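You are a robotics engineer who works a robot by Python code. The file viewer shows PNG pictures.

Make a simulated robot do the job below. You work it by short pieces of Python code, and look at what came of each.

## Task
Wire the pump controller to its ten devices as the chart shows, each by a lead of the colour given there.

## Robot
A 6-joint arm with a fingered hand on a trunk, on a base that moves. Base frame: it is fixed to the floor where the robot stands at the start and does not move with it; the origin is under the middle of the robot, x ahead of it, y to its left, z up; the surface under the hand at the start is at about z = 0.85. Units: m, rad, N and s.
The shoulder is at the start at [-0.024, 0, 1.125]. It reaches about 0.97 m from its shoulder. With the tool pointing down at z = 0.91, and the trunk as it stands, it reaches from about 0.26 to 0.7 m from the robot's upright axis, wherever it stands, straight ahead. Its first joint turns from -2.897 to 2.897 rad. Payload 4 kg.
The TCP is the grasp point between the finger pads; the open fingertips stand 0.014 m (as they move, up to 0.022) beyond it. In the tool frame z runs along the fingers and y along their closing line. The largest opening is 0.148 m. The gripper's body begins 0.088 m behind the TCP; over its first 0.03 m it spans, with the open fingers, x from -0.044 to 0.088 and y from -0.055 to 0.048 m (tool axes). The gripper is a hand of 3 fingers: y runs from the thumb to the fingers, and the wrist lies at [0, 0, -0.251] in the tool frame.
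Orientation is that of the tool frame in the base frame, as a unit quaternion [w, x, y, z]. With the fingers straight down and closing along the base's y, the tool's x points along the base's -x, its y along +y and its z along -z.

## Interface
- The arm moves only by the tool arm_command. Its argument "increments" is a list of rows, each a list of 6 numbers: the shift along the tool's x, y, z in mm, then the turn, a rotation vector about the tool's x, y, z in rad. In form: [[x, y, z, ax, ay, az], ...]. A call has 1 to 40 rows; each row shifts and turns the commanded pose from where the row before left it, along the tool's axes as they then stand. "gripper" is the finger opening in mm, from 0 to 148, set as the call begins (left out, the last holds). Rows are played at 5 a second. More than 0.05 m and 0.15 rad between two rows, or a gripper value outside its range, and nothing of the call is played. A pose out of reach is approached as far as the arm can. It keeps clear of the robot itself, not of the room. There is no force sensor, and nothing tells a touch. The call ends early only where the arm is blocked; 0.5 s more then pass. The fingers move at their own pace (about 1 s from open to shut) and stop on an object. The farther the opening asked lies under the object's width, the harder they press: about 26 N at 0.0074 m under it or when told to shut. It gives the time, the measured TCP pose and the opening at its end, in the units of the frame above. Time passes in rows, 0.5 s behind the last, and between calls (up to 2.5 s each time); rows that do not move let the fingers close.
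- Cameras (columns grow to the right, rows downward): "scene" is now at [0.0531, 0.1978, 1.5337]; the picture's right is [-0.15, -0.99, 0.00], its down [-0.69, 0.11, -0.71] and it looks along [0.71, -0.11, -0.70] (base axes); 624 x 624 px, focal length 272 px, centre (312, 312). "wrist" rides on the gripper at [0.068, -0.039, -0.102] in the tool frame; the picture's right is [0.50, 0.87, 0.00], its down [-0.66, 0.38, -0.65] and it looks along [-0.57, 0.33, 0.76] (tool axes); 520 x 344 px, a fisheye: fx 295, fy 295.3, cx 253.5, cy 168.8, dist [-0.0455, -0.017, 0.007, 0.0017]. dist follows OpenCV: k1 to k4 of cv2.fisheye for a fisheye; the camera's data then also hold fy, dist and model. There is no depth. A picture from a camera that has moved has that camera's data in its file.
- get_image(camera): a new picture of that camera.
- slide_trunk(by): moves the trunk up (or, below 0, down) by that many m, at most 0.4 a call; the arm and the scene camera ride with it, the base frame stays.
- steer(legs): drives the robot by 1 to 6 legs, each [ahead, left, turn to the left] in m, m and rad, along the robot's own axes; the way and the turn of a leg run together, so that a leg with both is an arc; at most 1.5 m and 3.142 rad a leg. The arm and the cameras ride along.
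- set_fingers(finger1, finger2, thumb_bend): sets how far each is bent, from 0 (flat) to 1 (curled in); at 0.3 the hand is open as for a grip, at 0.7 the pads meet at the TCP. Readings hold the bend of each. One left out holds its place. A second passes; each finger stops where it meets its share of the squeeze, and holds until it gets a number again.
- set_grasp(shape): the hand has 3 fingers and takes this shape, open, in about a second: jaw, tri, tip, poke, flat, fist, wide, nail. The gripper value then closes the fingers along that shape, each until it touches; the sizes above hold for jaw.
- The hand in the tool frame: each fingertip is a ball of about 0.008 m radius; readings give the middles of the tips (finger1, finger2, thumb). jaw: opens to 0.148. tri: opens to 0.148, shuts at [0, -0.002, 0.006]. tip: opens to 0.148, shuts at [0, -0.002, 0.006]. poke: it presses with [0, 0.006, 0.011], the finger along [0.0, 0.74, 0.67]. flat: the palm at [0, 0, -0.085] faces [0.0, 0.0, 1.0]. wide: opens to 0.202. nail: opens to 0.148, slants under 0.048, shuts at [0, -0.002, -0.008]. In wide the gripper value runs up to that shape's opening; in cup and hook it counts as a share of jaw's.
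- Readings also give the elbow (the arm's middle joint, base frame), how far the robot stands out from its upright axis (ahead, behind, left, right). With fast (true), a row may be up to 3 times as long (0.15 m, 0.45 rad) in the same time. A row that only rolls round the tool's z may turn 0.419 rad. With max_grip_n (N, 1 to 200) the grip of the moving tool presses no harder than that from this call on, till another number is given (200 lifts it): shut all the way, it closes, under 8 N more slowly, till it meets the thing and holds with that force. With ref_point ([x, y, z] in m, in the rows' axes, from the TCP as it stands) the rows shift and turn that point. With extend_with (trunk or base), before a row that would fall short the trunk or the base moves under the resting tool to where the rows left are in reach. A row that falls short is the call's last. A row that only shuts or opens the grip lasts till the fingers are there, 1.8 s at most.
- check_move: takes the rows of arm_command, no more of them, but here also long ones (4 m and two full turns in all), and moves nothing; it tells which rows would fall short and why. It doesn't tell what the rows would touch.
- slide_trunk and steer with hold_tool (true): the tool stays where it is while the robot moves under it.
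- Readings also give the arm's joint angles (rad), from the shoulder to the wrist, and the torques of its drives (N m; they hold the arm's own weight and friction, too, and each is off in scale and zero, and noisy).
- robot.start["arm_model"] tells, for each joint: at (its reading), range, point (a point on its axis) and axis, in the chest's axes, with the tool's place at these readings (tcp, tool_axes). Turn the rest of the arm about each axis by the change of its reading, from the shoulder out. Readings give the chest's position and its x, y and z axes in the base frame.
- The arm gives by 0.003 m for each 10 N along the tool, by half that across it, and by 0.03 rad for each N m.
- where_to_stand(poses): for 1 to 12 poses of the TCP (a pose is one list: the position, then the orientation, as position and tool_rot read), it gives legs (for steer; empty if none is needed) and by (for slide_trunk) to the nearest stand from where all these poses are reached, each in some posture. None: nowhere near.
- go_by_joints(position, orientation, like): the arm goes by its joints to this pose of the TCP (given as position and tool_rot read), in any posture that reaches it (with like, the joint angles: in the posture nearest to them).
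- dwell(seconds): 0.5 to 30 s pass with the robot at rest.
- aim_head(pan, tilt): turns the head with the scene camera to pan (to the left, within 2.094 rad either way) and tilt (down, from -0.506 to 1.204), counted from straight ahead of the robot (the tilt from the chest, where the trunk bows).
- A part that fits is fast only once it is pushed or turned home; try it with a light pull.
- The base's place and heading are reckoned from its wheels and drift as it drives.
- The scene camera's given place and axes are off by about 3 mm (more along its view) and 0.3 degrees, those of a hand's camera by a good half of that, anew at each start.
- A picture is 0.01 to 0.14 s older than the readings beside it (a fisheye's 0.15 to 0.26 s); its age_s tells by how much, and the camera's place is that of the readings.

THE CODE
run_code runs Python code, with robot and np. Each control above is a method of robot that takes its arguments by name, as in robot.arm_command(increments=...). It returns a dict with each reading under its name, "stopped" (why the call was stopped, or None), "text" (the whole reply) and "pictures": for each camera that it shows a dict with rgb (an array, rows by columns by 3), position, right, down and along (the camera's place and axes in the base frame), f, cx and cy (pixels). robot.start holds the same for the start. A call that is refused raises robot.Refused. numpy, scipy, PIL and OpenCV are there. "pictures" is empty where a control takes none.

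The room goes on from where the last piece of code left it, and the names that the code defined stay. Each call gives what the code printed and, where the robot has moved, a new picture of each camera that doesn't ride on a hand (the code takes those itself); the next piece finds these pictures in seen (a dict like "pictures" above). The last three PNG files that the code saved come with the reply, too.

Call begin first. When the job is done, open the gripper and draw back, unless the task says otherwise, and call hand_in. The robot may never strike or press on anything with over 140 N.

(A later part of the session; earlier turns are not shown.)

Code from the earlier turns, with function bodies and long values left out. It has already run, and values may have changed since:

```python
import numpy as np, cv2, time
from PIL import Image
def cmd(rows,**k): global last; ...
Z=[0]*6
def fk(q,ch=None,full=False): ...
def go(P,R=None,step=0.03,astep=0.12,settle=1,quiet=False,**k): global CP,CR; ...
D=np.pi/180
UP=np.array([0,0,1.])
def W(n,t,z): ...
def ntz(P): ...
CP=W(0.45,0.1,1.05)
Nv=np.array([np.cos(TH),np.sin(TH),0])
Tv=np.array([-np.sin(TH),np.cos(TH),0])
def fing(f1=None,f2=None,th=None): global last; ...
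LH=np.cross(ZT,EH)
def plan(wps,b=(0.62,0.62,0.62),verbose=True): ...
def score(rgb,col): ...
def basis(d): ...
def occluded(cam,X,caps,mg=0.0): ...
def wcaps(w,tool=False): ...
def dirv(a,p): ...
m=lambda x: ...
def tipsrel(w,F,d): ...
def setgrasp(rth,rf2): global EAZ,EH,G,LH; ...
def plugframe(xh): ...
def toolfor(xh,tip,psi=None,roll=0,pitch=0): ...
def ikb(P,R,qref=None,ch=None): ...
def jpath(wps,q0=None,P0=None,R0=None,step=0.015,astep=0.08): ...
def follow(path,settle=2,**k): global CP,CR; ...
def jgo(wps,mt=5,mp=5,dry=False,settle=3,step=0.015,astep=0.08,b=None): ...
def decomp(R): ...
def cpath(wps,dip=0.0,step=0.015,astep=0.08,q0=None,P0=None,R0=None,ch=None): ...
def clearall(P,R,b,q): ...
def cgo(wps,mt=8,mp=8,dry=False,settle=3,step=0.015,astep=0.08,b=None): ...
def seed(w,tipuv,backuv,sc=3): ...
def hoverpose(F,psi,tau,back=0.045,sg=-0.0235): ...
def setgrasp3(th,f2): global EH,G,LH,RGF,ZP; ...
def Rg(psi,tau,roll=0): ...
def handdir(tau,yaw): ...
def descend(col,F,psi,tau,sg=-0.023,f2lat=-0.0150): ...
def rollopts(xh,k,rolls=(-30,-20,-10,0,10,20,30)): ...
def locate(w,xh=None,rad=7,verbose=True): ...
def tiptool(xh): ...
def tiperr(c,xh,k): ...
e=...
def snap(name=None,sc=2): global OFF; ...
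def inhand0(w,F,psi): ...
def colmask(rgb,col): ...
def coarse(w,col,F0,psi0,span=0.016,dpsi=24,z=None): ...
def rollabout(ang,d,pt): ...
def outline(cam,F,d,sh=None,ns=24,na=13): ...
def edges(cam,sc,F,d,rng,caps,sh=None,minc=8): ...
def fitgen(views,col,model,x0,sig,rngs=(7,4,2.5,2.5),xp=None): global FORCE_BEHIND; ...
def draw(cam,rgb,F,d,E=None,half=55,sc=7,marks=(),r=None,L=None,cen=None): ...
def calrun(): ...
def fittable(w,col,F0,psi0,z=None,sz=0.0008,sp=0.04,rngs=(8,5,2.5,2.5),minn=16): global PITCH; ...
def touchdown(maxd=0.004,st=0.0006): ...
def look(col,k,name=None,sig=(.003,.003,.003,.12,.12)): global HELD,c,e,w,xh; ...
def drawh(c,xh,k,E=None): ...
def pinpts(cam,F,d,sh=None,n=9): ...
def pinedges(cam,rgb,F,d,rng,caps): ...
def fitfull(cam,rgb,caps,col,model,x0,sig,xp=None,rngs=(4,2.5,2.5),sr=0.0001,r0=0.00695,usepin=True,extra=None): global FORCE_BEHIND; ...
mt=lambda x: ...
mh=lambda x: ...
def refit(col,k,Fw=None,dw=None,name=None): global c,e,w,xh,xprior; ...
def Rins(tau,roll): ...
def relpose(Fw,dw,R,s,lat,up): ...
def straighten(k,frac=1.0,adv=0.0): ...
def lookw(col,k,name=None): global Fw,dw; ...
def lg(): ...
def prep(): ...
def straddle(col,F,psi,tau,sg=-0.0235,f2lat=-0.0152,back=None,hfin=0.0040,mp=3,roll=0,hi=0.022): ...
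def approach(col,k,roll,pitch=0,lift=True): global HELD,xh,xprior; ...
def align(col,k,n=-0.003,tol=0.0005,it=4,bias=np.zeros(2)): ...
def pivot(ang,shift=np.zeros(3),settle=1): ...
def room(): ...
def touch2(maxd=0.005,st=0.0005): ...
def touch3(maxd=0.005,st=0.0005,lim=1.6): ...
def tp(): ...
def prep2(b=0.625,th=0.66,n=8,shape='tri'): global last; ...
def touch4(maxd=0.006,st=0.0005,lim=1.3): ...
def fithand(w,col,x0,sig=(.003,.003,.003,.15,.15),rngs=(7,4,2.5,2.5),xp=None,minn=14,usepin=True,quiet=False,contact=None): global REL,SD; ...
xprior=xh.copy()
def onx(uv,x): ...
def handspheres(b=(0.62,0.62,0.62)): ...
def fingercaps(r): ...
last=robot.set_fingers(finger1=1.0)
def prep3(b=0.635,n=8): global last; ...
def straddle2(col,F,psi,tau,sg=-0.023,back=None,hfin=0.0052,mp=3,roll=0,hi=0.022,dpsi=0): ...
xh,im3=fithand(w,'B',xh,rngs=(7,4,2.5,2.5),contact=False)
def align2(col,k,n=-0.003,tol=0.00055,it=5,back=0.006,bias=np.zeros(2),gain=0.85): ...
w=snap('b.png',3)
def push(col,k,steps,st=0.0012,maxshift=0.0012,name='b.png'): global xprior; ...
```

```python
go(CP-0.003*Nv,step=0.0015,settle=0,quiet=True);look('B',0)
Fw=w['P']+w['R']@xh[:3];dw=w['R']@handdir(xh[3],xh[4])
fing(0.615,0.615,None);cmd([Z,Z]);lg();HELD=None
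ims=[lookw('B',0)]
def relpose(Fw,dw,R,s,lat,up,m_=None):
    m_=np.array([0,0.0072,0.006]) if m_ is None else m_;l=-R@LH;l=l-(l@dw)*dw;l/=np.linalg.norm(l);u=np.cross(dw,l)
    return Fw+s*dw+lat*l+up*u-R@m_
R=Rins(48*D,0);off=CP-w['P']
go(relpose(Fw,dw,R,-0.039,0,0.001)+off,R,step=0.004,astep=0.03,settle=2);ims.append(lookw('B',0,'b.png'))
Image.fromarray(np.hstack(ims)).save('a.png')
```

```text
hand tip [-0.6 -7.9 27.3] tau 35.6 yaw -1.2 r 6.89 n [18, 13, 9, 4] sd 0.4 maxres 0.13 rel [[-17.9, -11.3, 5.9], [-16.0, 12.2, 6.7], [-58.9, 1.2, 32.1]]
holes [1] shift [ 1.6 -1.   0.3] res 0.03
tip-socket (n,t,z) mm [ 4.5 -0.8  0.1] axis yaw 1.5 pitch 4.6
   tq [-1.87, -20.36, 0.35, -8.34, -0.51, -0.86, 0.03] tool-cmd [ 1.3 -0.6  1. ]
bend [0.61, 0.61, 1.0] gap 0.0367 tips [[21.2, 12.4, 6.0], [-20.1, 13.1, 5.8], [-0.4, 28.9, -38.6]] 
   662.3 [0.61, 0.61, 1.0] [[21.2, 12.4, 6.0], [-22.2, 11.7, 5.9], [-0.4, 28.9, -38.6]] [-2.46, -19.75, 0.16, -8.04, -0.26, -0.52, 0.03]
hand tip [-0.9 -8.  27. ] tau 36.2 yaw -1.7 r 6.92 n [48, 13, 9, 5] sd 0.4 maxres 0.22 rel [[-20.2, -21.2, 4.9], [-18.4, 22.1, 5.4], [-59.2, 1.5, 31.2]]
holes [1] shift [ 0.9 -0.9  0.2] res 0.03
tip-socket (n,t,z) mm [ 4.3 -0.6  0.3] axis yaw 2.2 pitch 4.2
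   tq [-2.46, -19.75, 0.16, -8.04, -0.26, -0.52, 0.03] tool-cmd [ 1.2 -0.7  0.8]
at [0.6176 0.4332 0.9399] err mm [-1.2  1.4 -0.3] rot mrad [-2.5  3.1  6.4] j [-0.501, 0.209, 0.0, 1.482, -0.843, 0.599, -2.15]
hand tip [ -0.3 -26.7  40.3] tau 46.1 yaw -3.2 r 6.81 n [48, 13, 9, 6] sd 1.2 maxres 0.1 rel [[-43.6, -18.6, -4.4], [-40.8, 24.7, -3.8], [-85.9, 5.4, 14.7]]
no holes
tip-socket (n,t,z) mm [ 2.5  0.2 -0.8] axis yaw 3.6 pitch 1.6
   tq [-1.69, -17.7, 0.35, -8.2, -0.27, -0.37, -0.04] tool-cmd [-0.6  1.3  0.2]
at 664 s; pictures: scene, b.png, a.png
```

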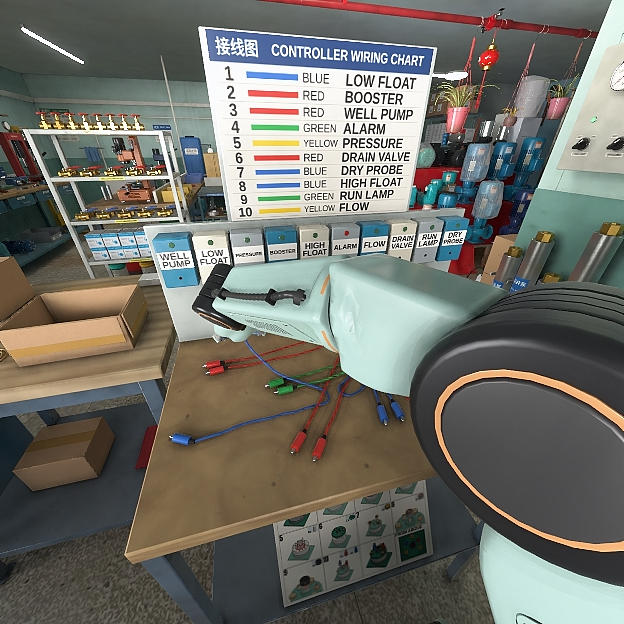

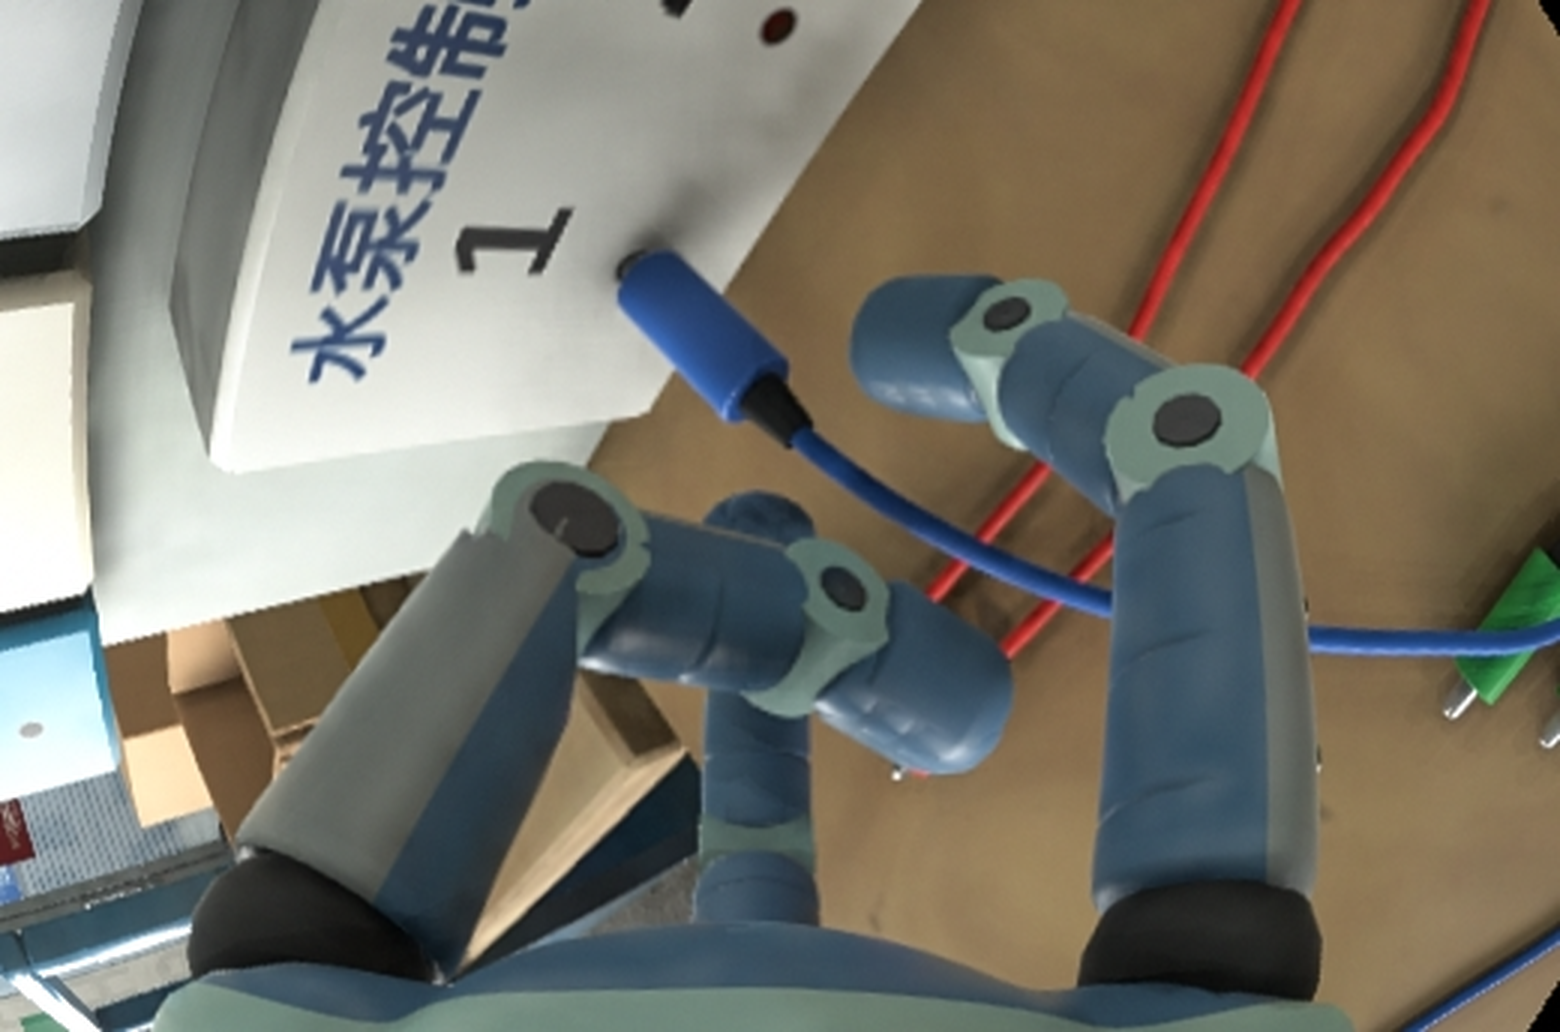

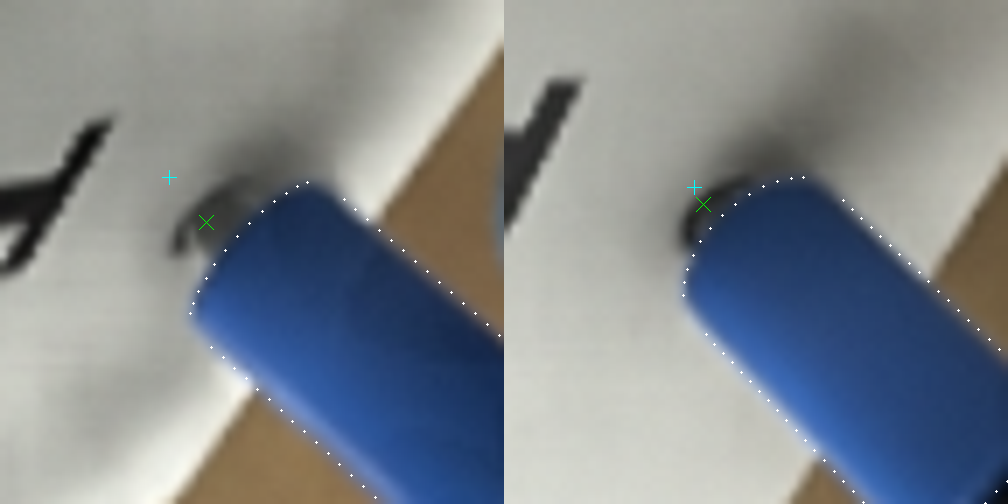

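```python
go(CP-0.0015*Tv+0.0005*UP,settle=0,quiet=True,max_grip_n=16)
fing(0.672,0.672,None);cmd([Z]);lg()
ims=[lookw('B',0)]
for i in range(4):
    go(CP+0.002*Nv+0.0003*UP,step=0.001,settle=1,quiet=True);ims.append(lookw('B',0,'b.png'));lg()
Image.fromarray(np.hstack(ims[-3:])).save('a.png')
```

```text
bend [0.67, 0.67, 1.0] gap 0.0361 tips [[11.4, 7.7, 5.9], [-12.0, 6.8, 4.7], [-0.4, 28.9, -38.6]] 
   665.9 [0.67, 0.67, 1.0] [[11.4, 7.7, 5.9], [-12.0, 6.8, 4.7], [0.1, 28.4, -39.2]] [-2.05, -18.14, 0.27, -8.23, -0.33, -0.44, -0.01]
hand tip [ -2.5 -26.   40.3] tau 46.0 yaw -3.1 r 6.80 n [46, 13, 9, 3] sd 1.3 maxres 0.07 rel [[-39.6, -11.3, -0.4], [-38.6, 12.0, 1.1], [-85.7, 2.4, 16.1]]
holes [1] shift [ 0.5 -0.5  0.3] res 0.02
tip-socket (n,t,z) mm [ 3.4 -0.5  0.5] axis yaw 3.5 pitch 1.7
   tq [-2.05, -18.14, 0.27, -8.23, -0.33, -0.44, -0.01] tool-cmd [ 0.8 -0.2  1.6]
hand tip [ -1.9 -25.4  39.9] tau 45.2 yaw -2.4 r 6.86 n [45, 13, 7, 3] sd 1.2 maxres 0.06 rel [[-38.6, -11.3, 0.5], [-37.9, 12.1, 2.0], [-86.2, 1.6, 19.3]]
holes [1] shift [ 1.  -0.4  0.7] res 0.02
tip-socket (n,t,z) mm [ 4.  -0.4  0.1] axis yaw 2.7 pitch 2.6
   tq [-2.09, -18.5, 0.3, -7.97, -0.28, -0.44, 0.04] tool-cmd [0.1 0.6 1. ]
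   667.2 [0.67, 0.67, 1.0] [[11.4, 7.7, 5.9], [-12.0, 6.8, 4.7], [0.5, 28.3, -41.4]] [-2.09, -18.5, 0.3, -7.97, -0.28, -0.44, 0.04]
hand tip [ -2.3 -24.2  38.6] tau 45.0 yaw -2.9 r 6.85 n [43, 13, 6, 2] sd 1.3 maxres 0.04 rel [[-37.0, -11.4, 0.5], [-36.4, 11.7, 2.0], [-82.5, 2.4, 19.4]]
holes [1] shift [ 0.8 -0.8  0.4] res 0.03
tip-socket (n,t,z) mm [ 3.9 -0.4  0.2] axis yaw 3.4 pitch 2.7
   tq [-2.37, -18.42, 0.39, -8.1, -0.33, -0.47, 0.01] tool-cmd [-0.3  0.2  0.8]
   668.5 [0.67, 0.67, 1.0] [[11.4, 7.7, 5.9], [-11.7, 7.0, 4.4], [0.0, 26.9, -40.1]] [-2.37, -18.42, 0.39, -8.1, -0.33, -0.47, 0.01]
hand tip [ -2.1 -22.9  37.5] tau 44.7 yaw -3.3 r 6.86 n [42, 13, 5] sd 1.6 maxres 0.03 rel [[-34.7, -12.0, 2.4], [-34.6, 12.2, 2.6], [-81.9, 3.8, 21.8]]
holes [1] shift [ 1.1 -0.2  0.7] res 0.02
tip-socket (n,t,z) mm [ 4.3 -0.2 -0.2] axis yaw 3.7 pitch 3.1
   tq [-1.48, -18.5, 0.11, -8.52, -0.51, -0.68, 0.03] tool-cmd [-0.2  0.6  0.4]
   669.8 [0.67, 0.67, 1.0] [[12.4, 6.2, 5.4], [-11.7, 7.0, 4.4], [-0.6, 26.8, -42.1]] [-1.48, -18.5, 0.11, -8.52, -0.51, -0.68, 0.03]
hand tip [ -2.7 -21.2  36.5] tau 45.9 yaw -5.2 r 6.84 n [41, 13, 5, 3] sd 1.3 maxres 0.15 rel [[-34.3, -10.5, -0.4], [-30.9, 13.9, 0.2], [-81.6, 5.3, 21.2]]
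holes [1] shift [ 0.7 -0.5  0.4] res 0.02
tip-socket (n,t,z) mm [ 3.7 -0.4  0.4] axis yaw 5.6 pitch 1.8
   tq [-1.64, -17.48, 0.34, -8.83, -0.56, -0.86, 0.05] tool-cmd [-0.9 -0.2  1.2]
   671.0 [0.67, 0.66, 1.0] [[11.6, 8.6, 6.3], [-13.0, 7.4, 6.7], [0.2, 26.9, -43.6]] [-1.64, -17.48, 0.34, -8.83, -0.56, -0.86, 0.05]
at 671 s; pictures: scene, b.png, a.png
```

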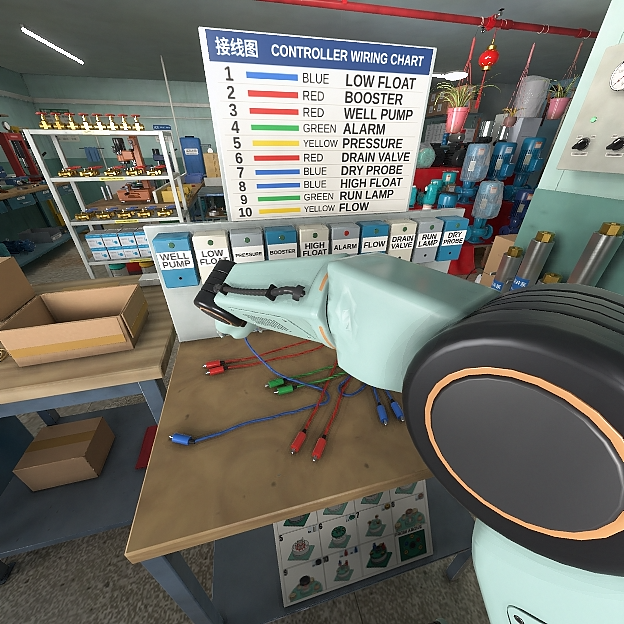

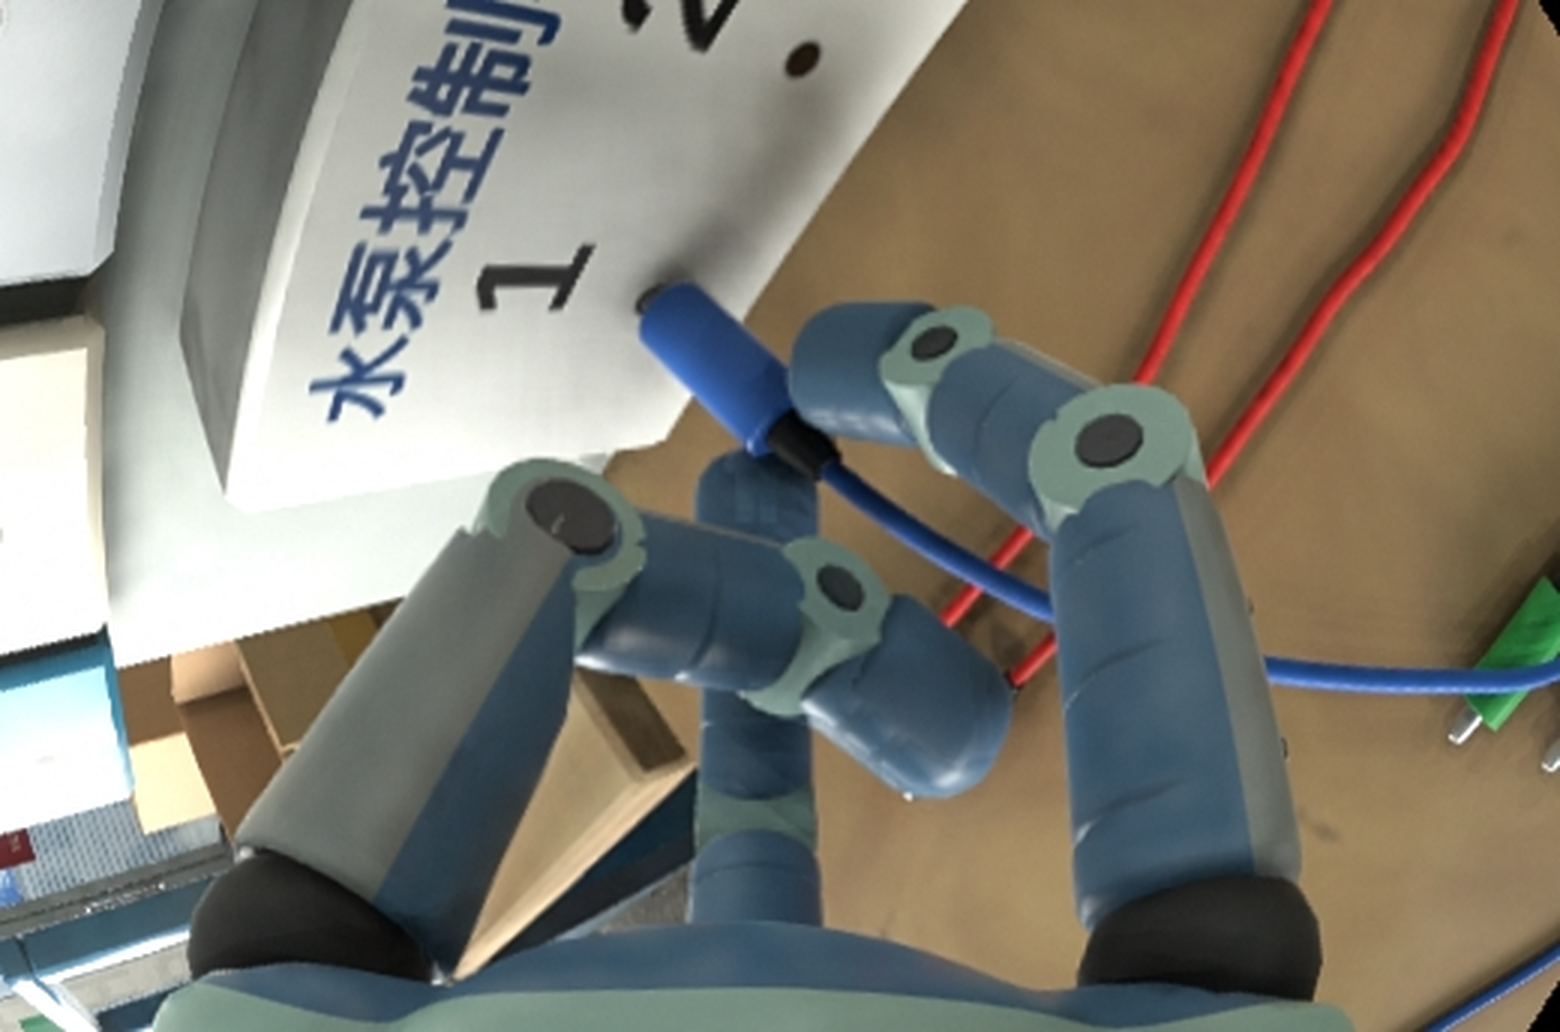

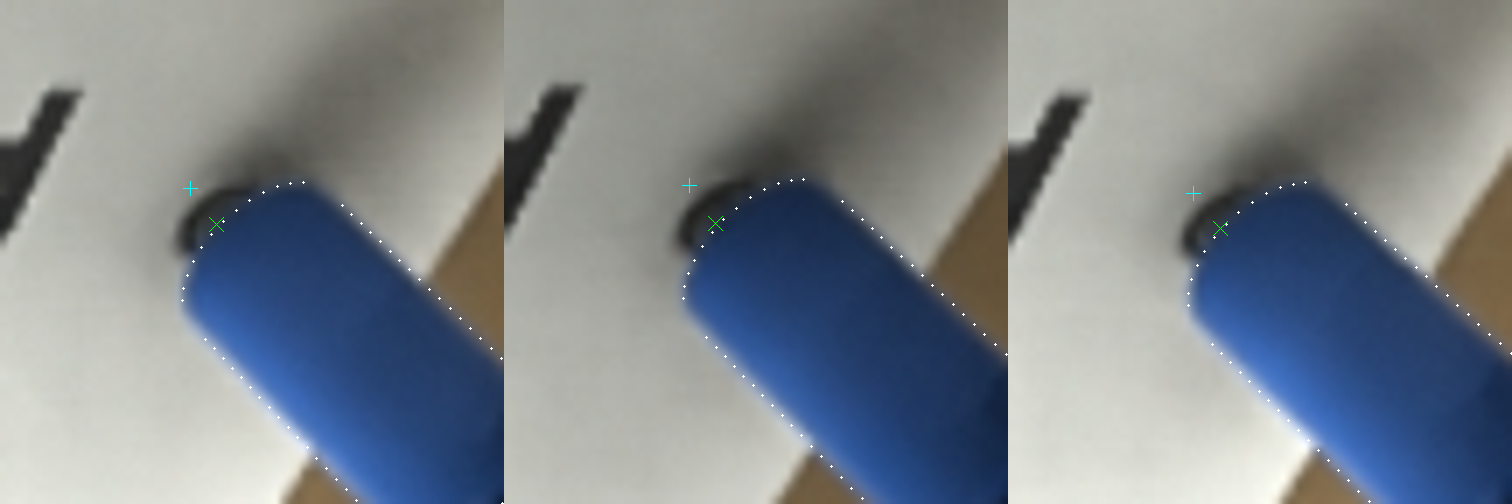

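```python
go(CP-0.0055*Nv-0.001*UP,step=0.002,settle=1,quiet=True);ims=[lookw('B',0)];lg()
fing(0.70,0.70,None);cmd([Z]);lg()
ims.append(lookw('B',0))
for i in range(3):
    go(CP+0.002*Nv+0.0003*UP,step=0.001,settle=1,quiet=True);ims.append(lookw('B',0,'b.png'));lg()
Image.fromarray(np.hstack(ims[-3:])).save('a.png')
```

```text
hand tip [ -3.1 -25.   39.7] tau 46.9 yaw -4.2 r 6.84 n [46, 13, 9, 4] sd 1.2 maxres 0.03 rel [[-37.6, -13.0, -1.7], [-36.2, 12.1, -2.2], [-86.0, 4.7, 16.7]]
holes [1] shift [ 0.7 -0.6  0.4] res 0.03
tip-socket (n,t,z) mm [ 3.8 -0.4  0.2] axis yaw 4.6 pitch 0.9
   tq [-2.23, -17.52, 0.32, -8.19, -0.26, -0.41, 0.0] tool-cmd [-0.3 -0.7  1.3]
   672.3 [0.66, 0.66, 1.0] [[13.3, 7.5, 7.4], [-11.9, 8.2, 7.4], [-0.8, 27.9, -41.3]] [-2.23, -17.52, 0.32, -8.19, -0.26, -0.41, 0.0]
bend [0.68, 0.68, 1.0] gap 0.0399 tips [[8.7, 4.1, 7.2], [-9.1, 3.6, 6.6], [0.0, 26.7, -41.2]] 
   673.7 [0.68, 0.68, 1.0] [[9.6, 4.0, 7.4], [-9.1, 3.6, 6.6], [0.2, 27.0, -41.1]] [-1.22, -17.81, 0.04, -9.47, -0.74, -0.9, 0.03]
hand tip [ -3.2 -26.3  41. ] tau 48.6 yaw -4.5 r 6.86 n [44, 13, 6, 2] sd 1.5 maxres 0.05 rel [[-36.8, -9.2, -0.5], [-35.7, 9.5, 0.4], [-87.5, 4.3, 14.4]]
holes [1] shift [ 0.9 -0.5  0.5] res 0.03
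tip-socket (n,t,z) mm [ 3.9 -0.4  0.1] axis yaw 5.0 pitch -0.8
   tq [-1.22, -17.81, 0.04, -9.47, -0.74, -0.9, 0.03] tool-cmd [-1.9 -0.7  1.2]
hand tip [ -3.7 -25.2  41.5] tau 49.3 yaw -4.7 r 6.87 n [44, 13, 6, 1] sd 1.6 maxres 0.09 rel [[-36.6, -9.6, 0.1], [-35.4, 9.1, 1.0], [-87.4, 4.0, 14.3]]
holes [1] shift [ 0.4 -0.1  0.4] res 0.01
tip-socket (n,t,z) mm [ 3.9 -0.3  0.2] axis yaw 5.2 pitch -1.6
   tq [0.08, -18.62, 0.58, -10.38, -0.91, -1.22, -0.01] tool-cmd [-3.6 -1.1  2.2]
   674.8 [0.68, 0.68, 1.0] [[9.6, 4.0, 7.4], [-9.1, 3.6, 6.6], [0.2, 27.0, -41.1]] [0.08, -18.62, 0.58, -10.38, -0.91, -1.22, -0.01]
hand tip [ -3.  -24.4  39.6] tau 47.8 yaw -6.0 r 6.84 n [44, 13, 5, 2] sd 1.5 maxres 0.09 rel [[-37.1, -8.2, -1.0], [-35.4, 9.8, -0.5], [-85.4, 6.6, 15.4]]
holes [1] shift [ 1.2 -0.1  0.9] res 0.03
tip-socket (n,t,z) mm [ 4.3 -0.2  0.1] axis yaw 6.5 pitch -0.3
   tq [-0.18, -18.58, 0.25, -10.04, -1.03, -1.22, 0.01] tool-cmd [-3.3 -0.4  1.2]
   676.1 [0.67, 0.69, 1.0] [[10.0, 6.7, 6.7], [-8.1, 6.5, 6.3], [0.3, 27.8, -41.0]] [-0.18, -18.58, 0.25, -10.04, -1.03, -1.22, 0.01]
hand tip [ -2.8 -24.   40.1] tau 47.0 yaw -3.8 r 6.85 n [42, 13, 5, 1] sd 1.5 maxres 0.08 rel [[-36.8, -9.8, 0.3], [-35.2, 9.5, 0.4], [-85.4, 3.2, 17.5]]
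holes [1] shift [ 1.  -0.1  0.7] res 0.02
tip-socket (n,t,z) mm [ 4.9 -0.1 -0.1] axis yaw 4.3 pitch 0.5
   tq [0.18, -18.16, 0.46, -11.01, -1.19, -1.41, 0.03] tool-cmd [-4.7  0.   1.4]
   677.0 [0.68, 0.68, 1.0] [[10.0, 6.7, 6.7], [-9.3, 6.4, 6.9], [0.3, 27.8, -41.0]] [0.18, -18.16, 0.46, -11.01, -1.19, -1.41, 0.03]
at 677 s; pictures: scene, b.png, a.png
```

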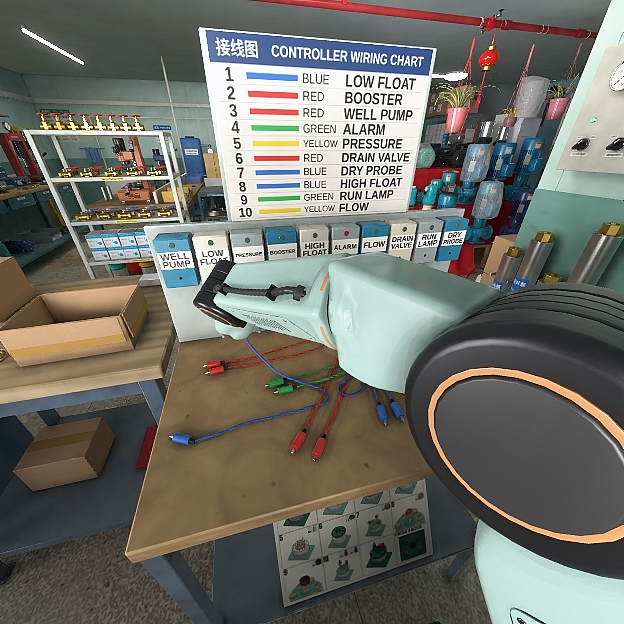

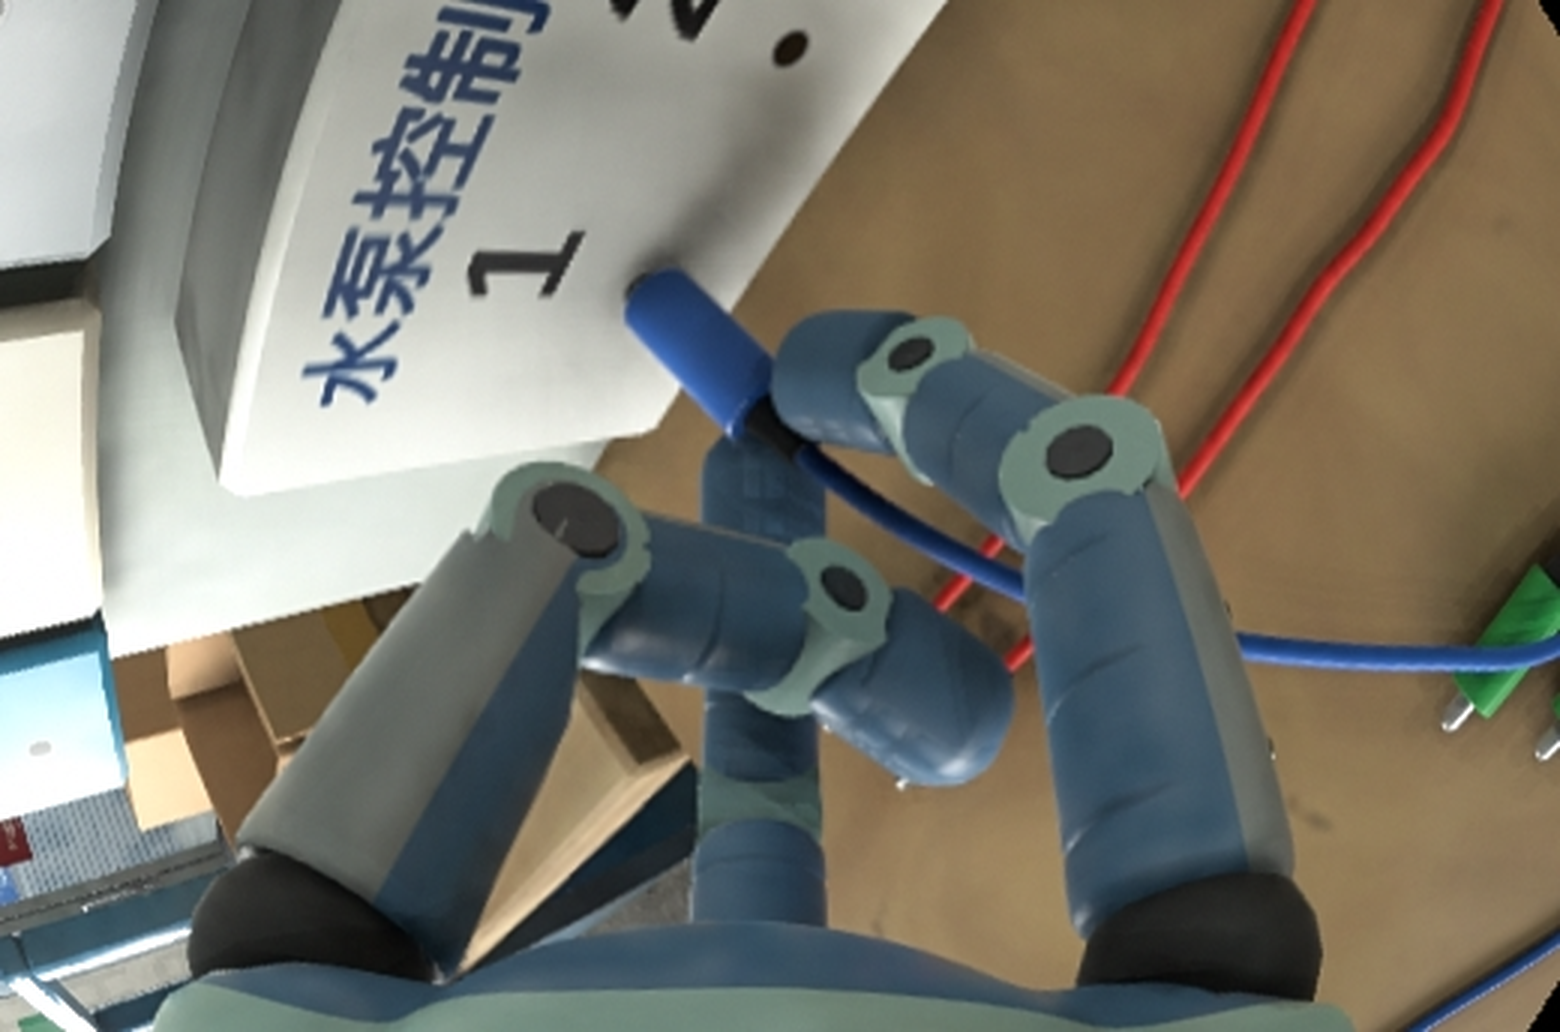

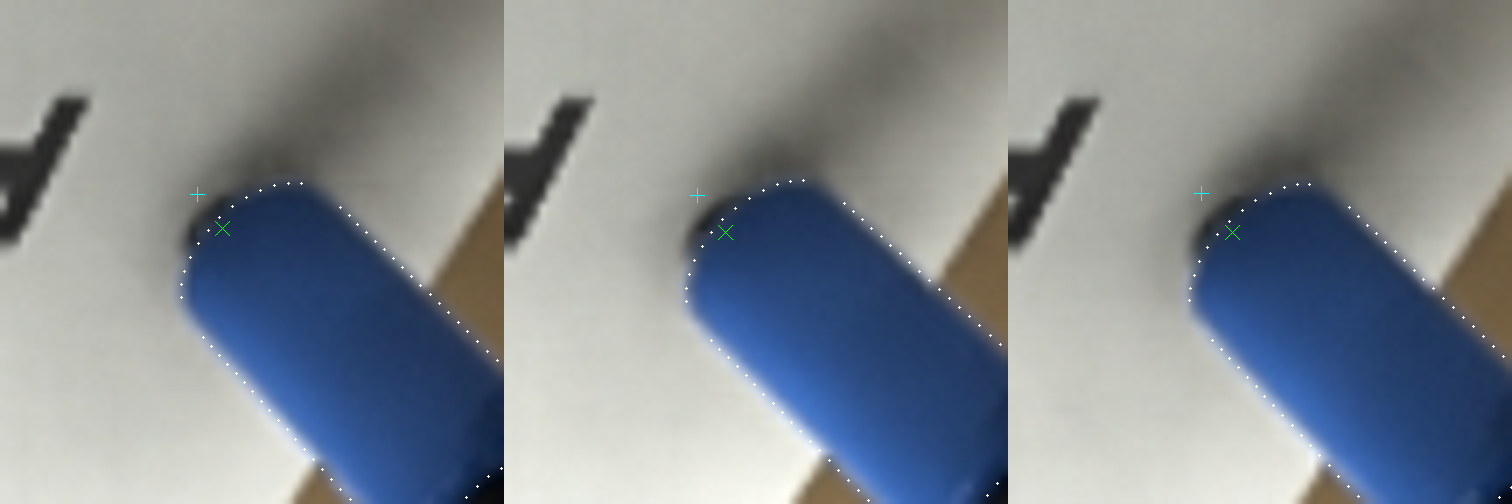

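```python
tq0=np.array([-2.23,-17.52,0.32,-8.19,-0.26,-0.41,0.0])
def force(t0):
    q=np.array(last['joint angles']);P0=fk(q)[0];J=np.array([(fk(q+1e-4*np.eye(7)[i])[0]-P0)/1e-4 for i in range(7)])
    idx=[0,1,3,4,5];sg=np.array([0.3,0.4,0.25,0.06,0.06]);A=J[idx]/sg[:,None];b=(np.array(last['joint torques'])-t0)[idx]/sg
    f=np.linalg.solve(A.T@A+np.eye(3)*0.01,A.T@b);return np.round(ntz(f),1)
print(force(tq0))
ims=[]
for i in range(4):
    go(CP+0.002*Nv+0.0002*UP+(0.001*Tv if i<2 else 0),step=0.001,settle=1,quiet=True);ims.append(lookw('B',0,'b.png'));lg();f_=force(tq0);print('   F',f_)
    if abs(f_[0])>20 or e[0]>0.0088: break
Image.fromarray(np.hstack(ims[-3:])).save('a.png')
```

```text
[ 9.8 -0.5  1.3]
hand tip [ -2.9 -23.6  40.6] tau 48.2 yaw -3.5 r 6.85 n [41, 13, 4] sd 1.8 maxres 0.03 rel [[-35.7, -10.4, 2.0], [-35.5, 8.3, -0.0], [-85.5, 3.1, 14.7]]
holes [1] shift [ 0.5 -0.3  0.3] res 0.02
tip-socket (n,t,z) mm [ 6.8  0.2 -0.6] axis yaw 3.8 pitch -0.6
   tq [0.7, -17.8, 0.26, -11.37, -1.27, -1.71, -0.01] tool-cmd [-4.9 -0.7  1.3]
   678.2 [0.68, 0.68, 1.0] [[10.2, 4.5, 6.3], [-8.5, 6.6, 6.9], [-0.3, 28.7, -39.9]] [0.7, -17.8, 0.26, -11.37, -1.27, -1.71, -0.01]
   F [12.3 -0.1  0.8]
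hand tip [ -2.1 -23.2  40.7] tau 50.2 yaw -2.7 r 6.85 n [42, 13, 4, 2] sd 1.5 maxres 0.17 rel [[-36.0, -9.9, 1.1], [-35.4, 9.6, -1.8], [-85.8, 2.6, 11.8]]
holes [1] shift [ 0.9 -0.2  0.6] res 0.02
tip-socket (n,t,z) mm [ 9.1  0.2 -0.7] axis yaw 3.0 pitch -2.7
   tq [-0.49, -18.4, 0.16, -11.15, -1.27, -1.78, 0.09] tool-cmd [-4.4 -0.9  1.4]
   679.4 [0.68, 0.68, 1.0] [[9.9, 4.7, 5.6], [-9.6, 7.1, 7.2], [-0.3, 28.7, -39.9]] [-0.49, -18.4, 0.16, -11.15, -1.27, -1.78, 0.09]
   F [10.7  0.6  1.7]
at 680 s; pictures: scene, b.png, a.png
```

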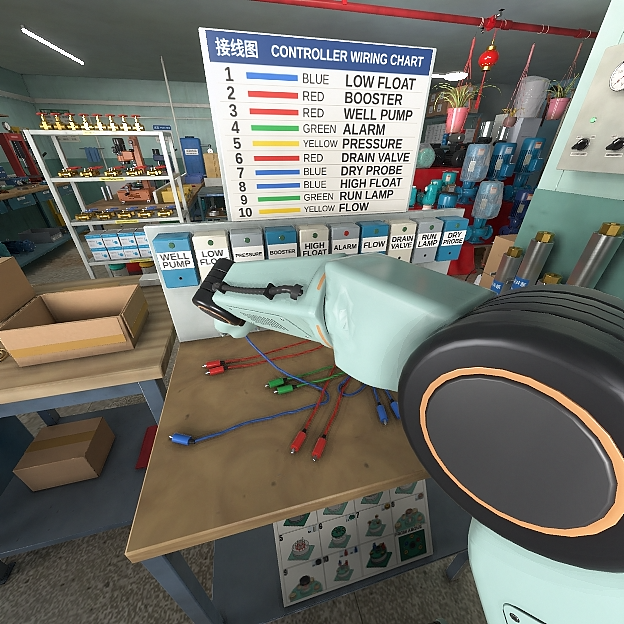

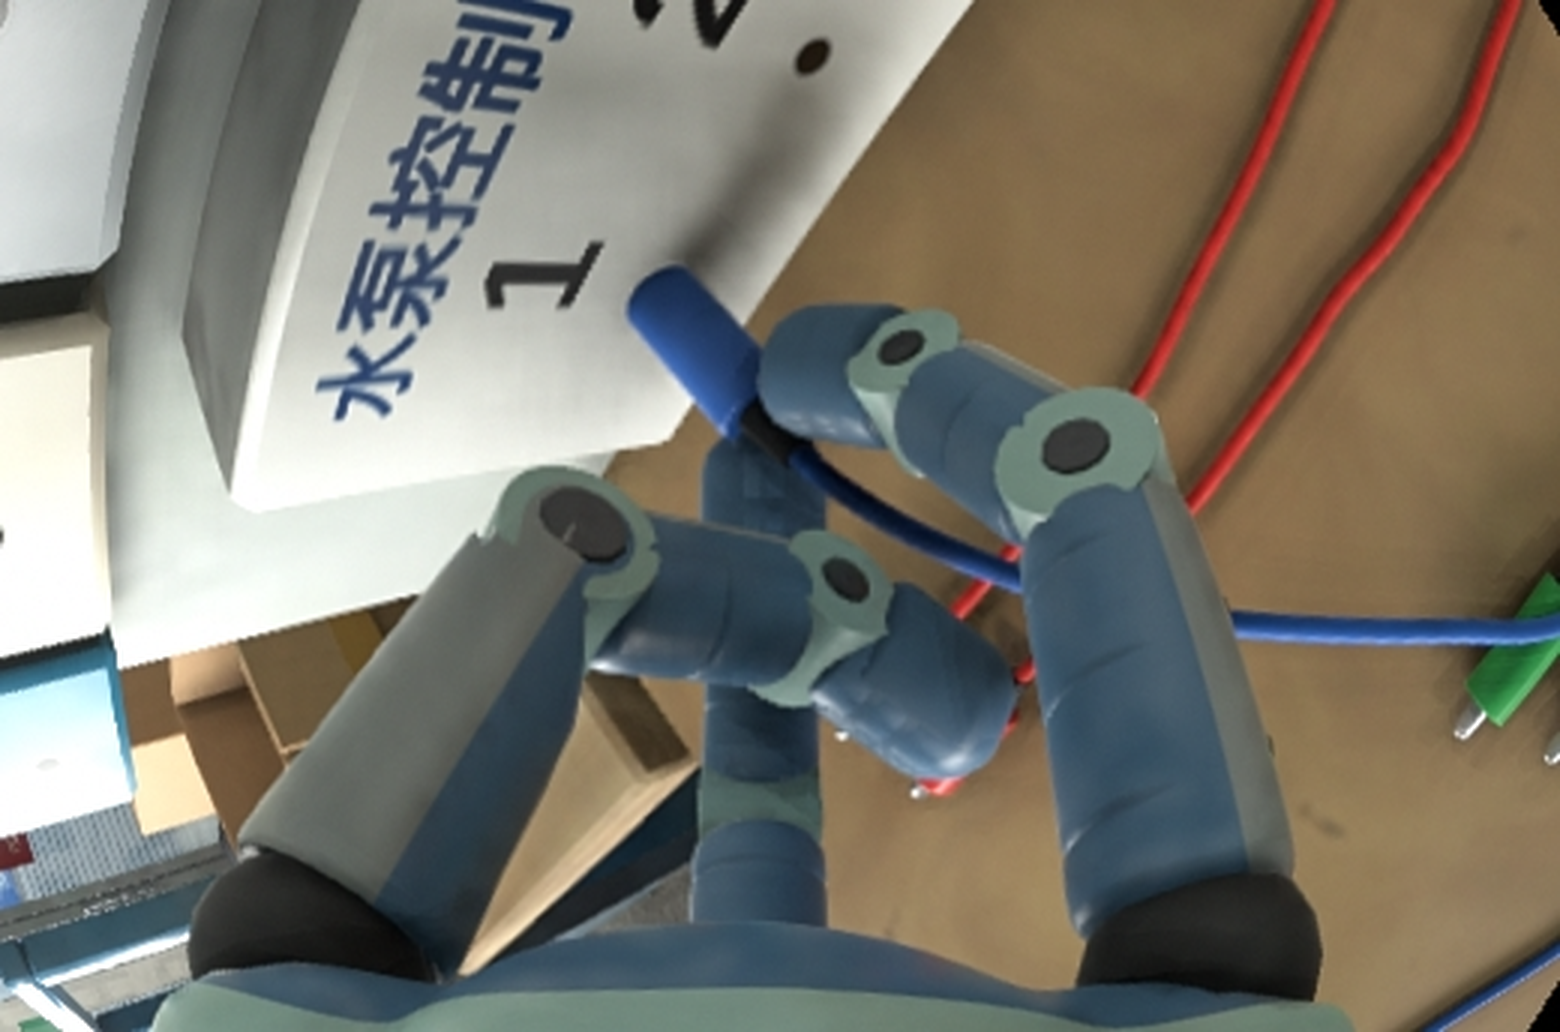

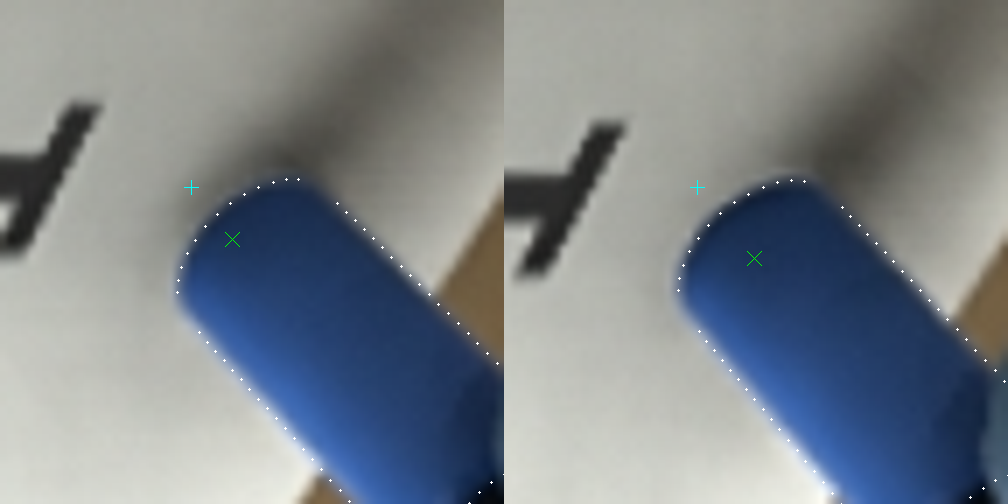

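```python
ims=[]
for i in range(2):
    go(CP+0.0015*Nv-0.0003*UP,step=0.001,settle=1,quiet=True);ims.append(lookw('B',0));print('   F',force(tq0))
go(CP-0.008*Nv,step=0.002,settle=1,quiet=True);lookw('B',0);print('   F',force(tq0))
for i in range(3):
    go(CP-0.0015*Nv,step=0.001,settle=1,quiet=True);im=lookw('B',0,'b.png');f_=force(tq0);print('   F',f_)
    if f_[0]<-3: break
Image.fromarray(np.hstack(ims+[im])).save('a.png')
```

```text
hand tip [ -1.4 -23.3  39.9] tau 49.1 yaw -1.7 r 6.85 n [42, 13, 4, 2] sd 1.5 maxres 0.26 rel [[-35.3, -9.9, 1.2], [-35.0, 9.6, -1.6], [-85.0, 1.7, 12.9]]
holes [1] shift [ 0.6 -0.5  0.3] res 0.02
tip-socket (n,t,z) mm [ 9.1  0.1 -0.5] axis yaw 2.1 pitch -1.6
   tq [-0.21, -18.27, 0.46, -12.0, -1.46, -2.1, -0.01] tool-cmd [-5.3 -0.3  1.3]
   F [13.2  0.8  2. ]
hand tip [ -1.6 -23.1  39.1] tau 48.3 yaw -1.7 r 6.84 n [42, 13, 4, 3] sd 1.4 maxres 0.07 rel [[-34.5, -10.1, 1.4], [-34.5, 8.8, -2.5], [-84.1, 1.5, 13.9]]
holes [1] shift [ 1.2 -0.9  0.5] res 0.03
tip-socket (n,t,z) mm [ 9.5  0.1 -0.7] axis yaw 2.0 pitch -0.8
   tq [1.07, -18.52, 0.38, -12.27, -1.64, -2.2, -0.03] tool-cmd [-5.8 -0.6  1. ]
   F [15.4  0.1  1.8]
hand tip [ -2.  -25.9  42.2] tau 49.5 yaw -0.2 r 6.89 n [42, 13, 5] sd 1.8 maxres 0.04 rel [[-35.3, -11.3, 3.4], [-36.5, 7.7, -0.4], [-89.3, -2.0, 14.1]]
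holes [1] shift [ 0.9 -1.2  0.4] res 0.03
tip-socket (n,t,z) mm [10.1  0.5 -1.4] axis yaw 0.6 pitch -1.8
   tq [-1.36, -20.1, 0.37, -9.75, -0.84, -0.85, -0.03] tool-cmd [-1.3 -0.6  0.2]
   F [ 2.5 -0.8  3.1]
hand tip [ -2.  -26.2  42.9] tau 49.9 yaw -0.0 r 6.91 n [42, 13, 5] sd 1.8 maxres 0.05 rel [[-37.0, -10.8, 2.8], [-36.5, 8.0, 0.3], [-89.8, -2.2, 12.5]]
holes [1] shift [ 0.8 -0.8  0.4] res 0.03
tip-socket (n,t,z) mm [10.1  0.6 -1.5] axis yaw 0.5 pitch -2.1
   tq [-2.0, -20.35, 0.11, -9.79, -0.82, -0.88, 0.03] tool-cmd [-0.5 -0.5  0.2]
   F [ 1.6 -0.4  3.6]
hand tip [ -1.7 -26.6  43.1] tau 50.4 yaw 0.1 r 6.92 n [41, 13, 5] sd 1.8 maxres 0.02 rel [[-36.2, -11.1, 2.5], [-37.2, 8.5, 1.3], [-90.3, -2.2, 11.4]]
holes [1] shift [ 1.1 -0.9  0.5] res 0.03
tip-socket (n,t,z) mm [ 9.7  0.5 -1. ] axis yaw 0.3 pitch -2.6
   tq [-1.85, -18.93, 0.39, -9.11, -0.54, -0.51, 0.0] tool-cmd [ 0.2 -0.3  0.5]
   F [ 0.5 -0.7  1.9]
hand tip [ -2.2 -27.3  43.6] tau 50.8 yaw -0.3 r 6.91 n [42, 13, 5] sd 1.8 maxres 0.08 rel [[-37.2, -10.6, 3.5], [-38.1, 8.4, 0.7], [-91.3, -1.9, 10.6]]
holes [1] shift [ 0.8 -0.8  0.4] res 0.03
tip-socket (n,t,z) mm [ 9.9  0.6 -1.4] axis yaw 0.7 pitch -3.0
   tq [-2.53, -19.46, 0.38, -9.28, -0.45, -0.48, -0.03] tool-cmd [ 0.9 -0.6 -0.1]
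   F [-1.3 -0.4  2.8]
at 685 s; pictures: scene, b.png, a.png
```

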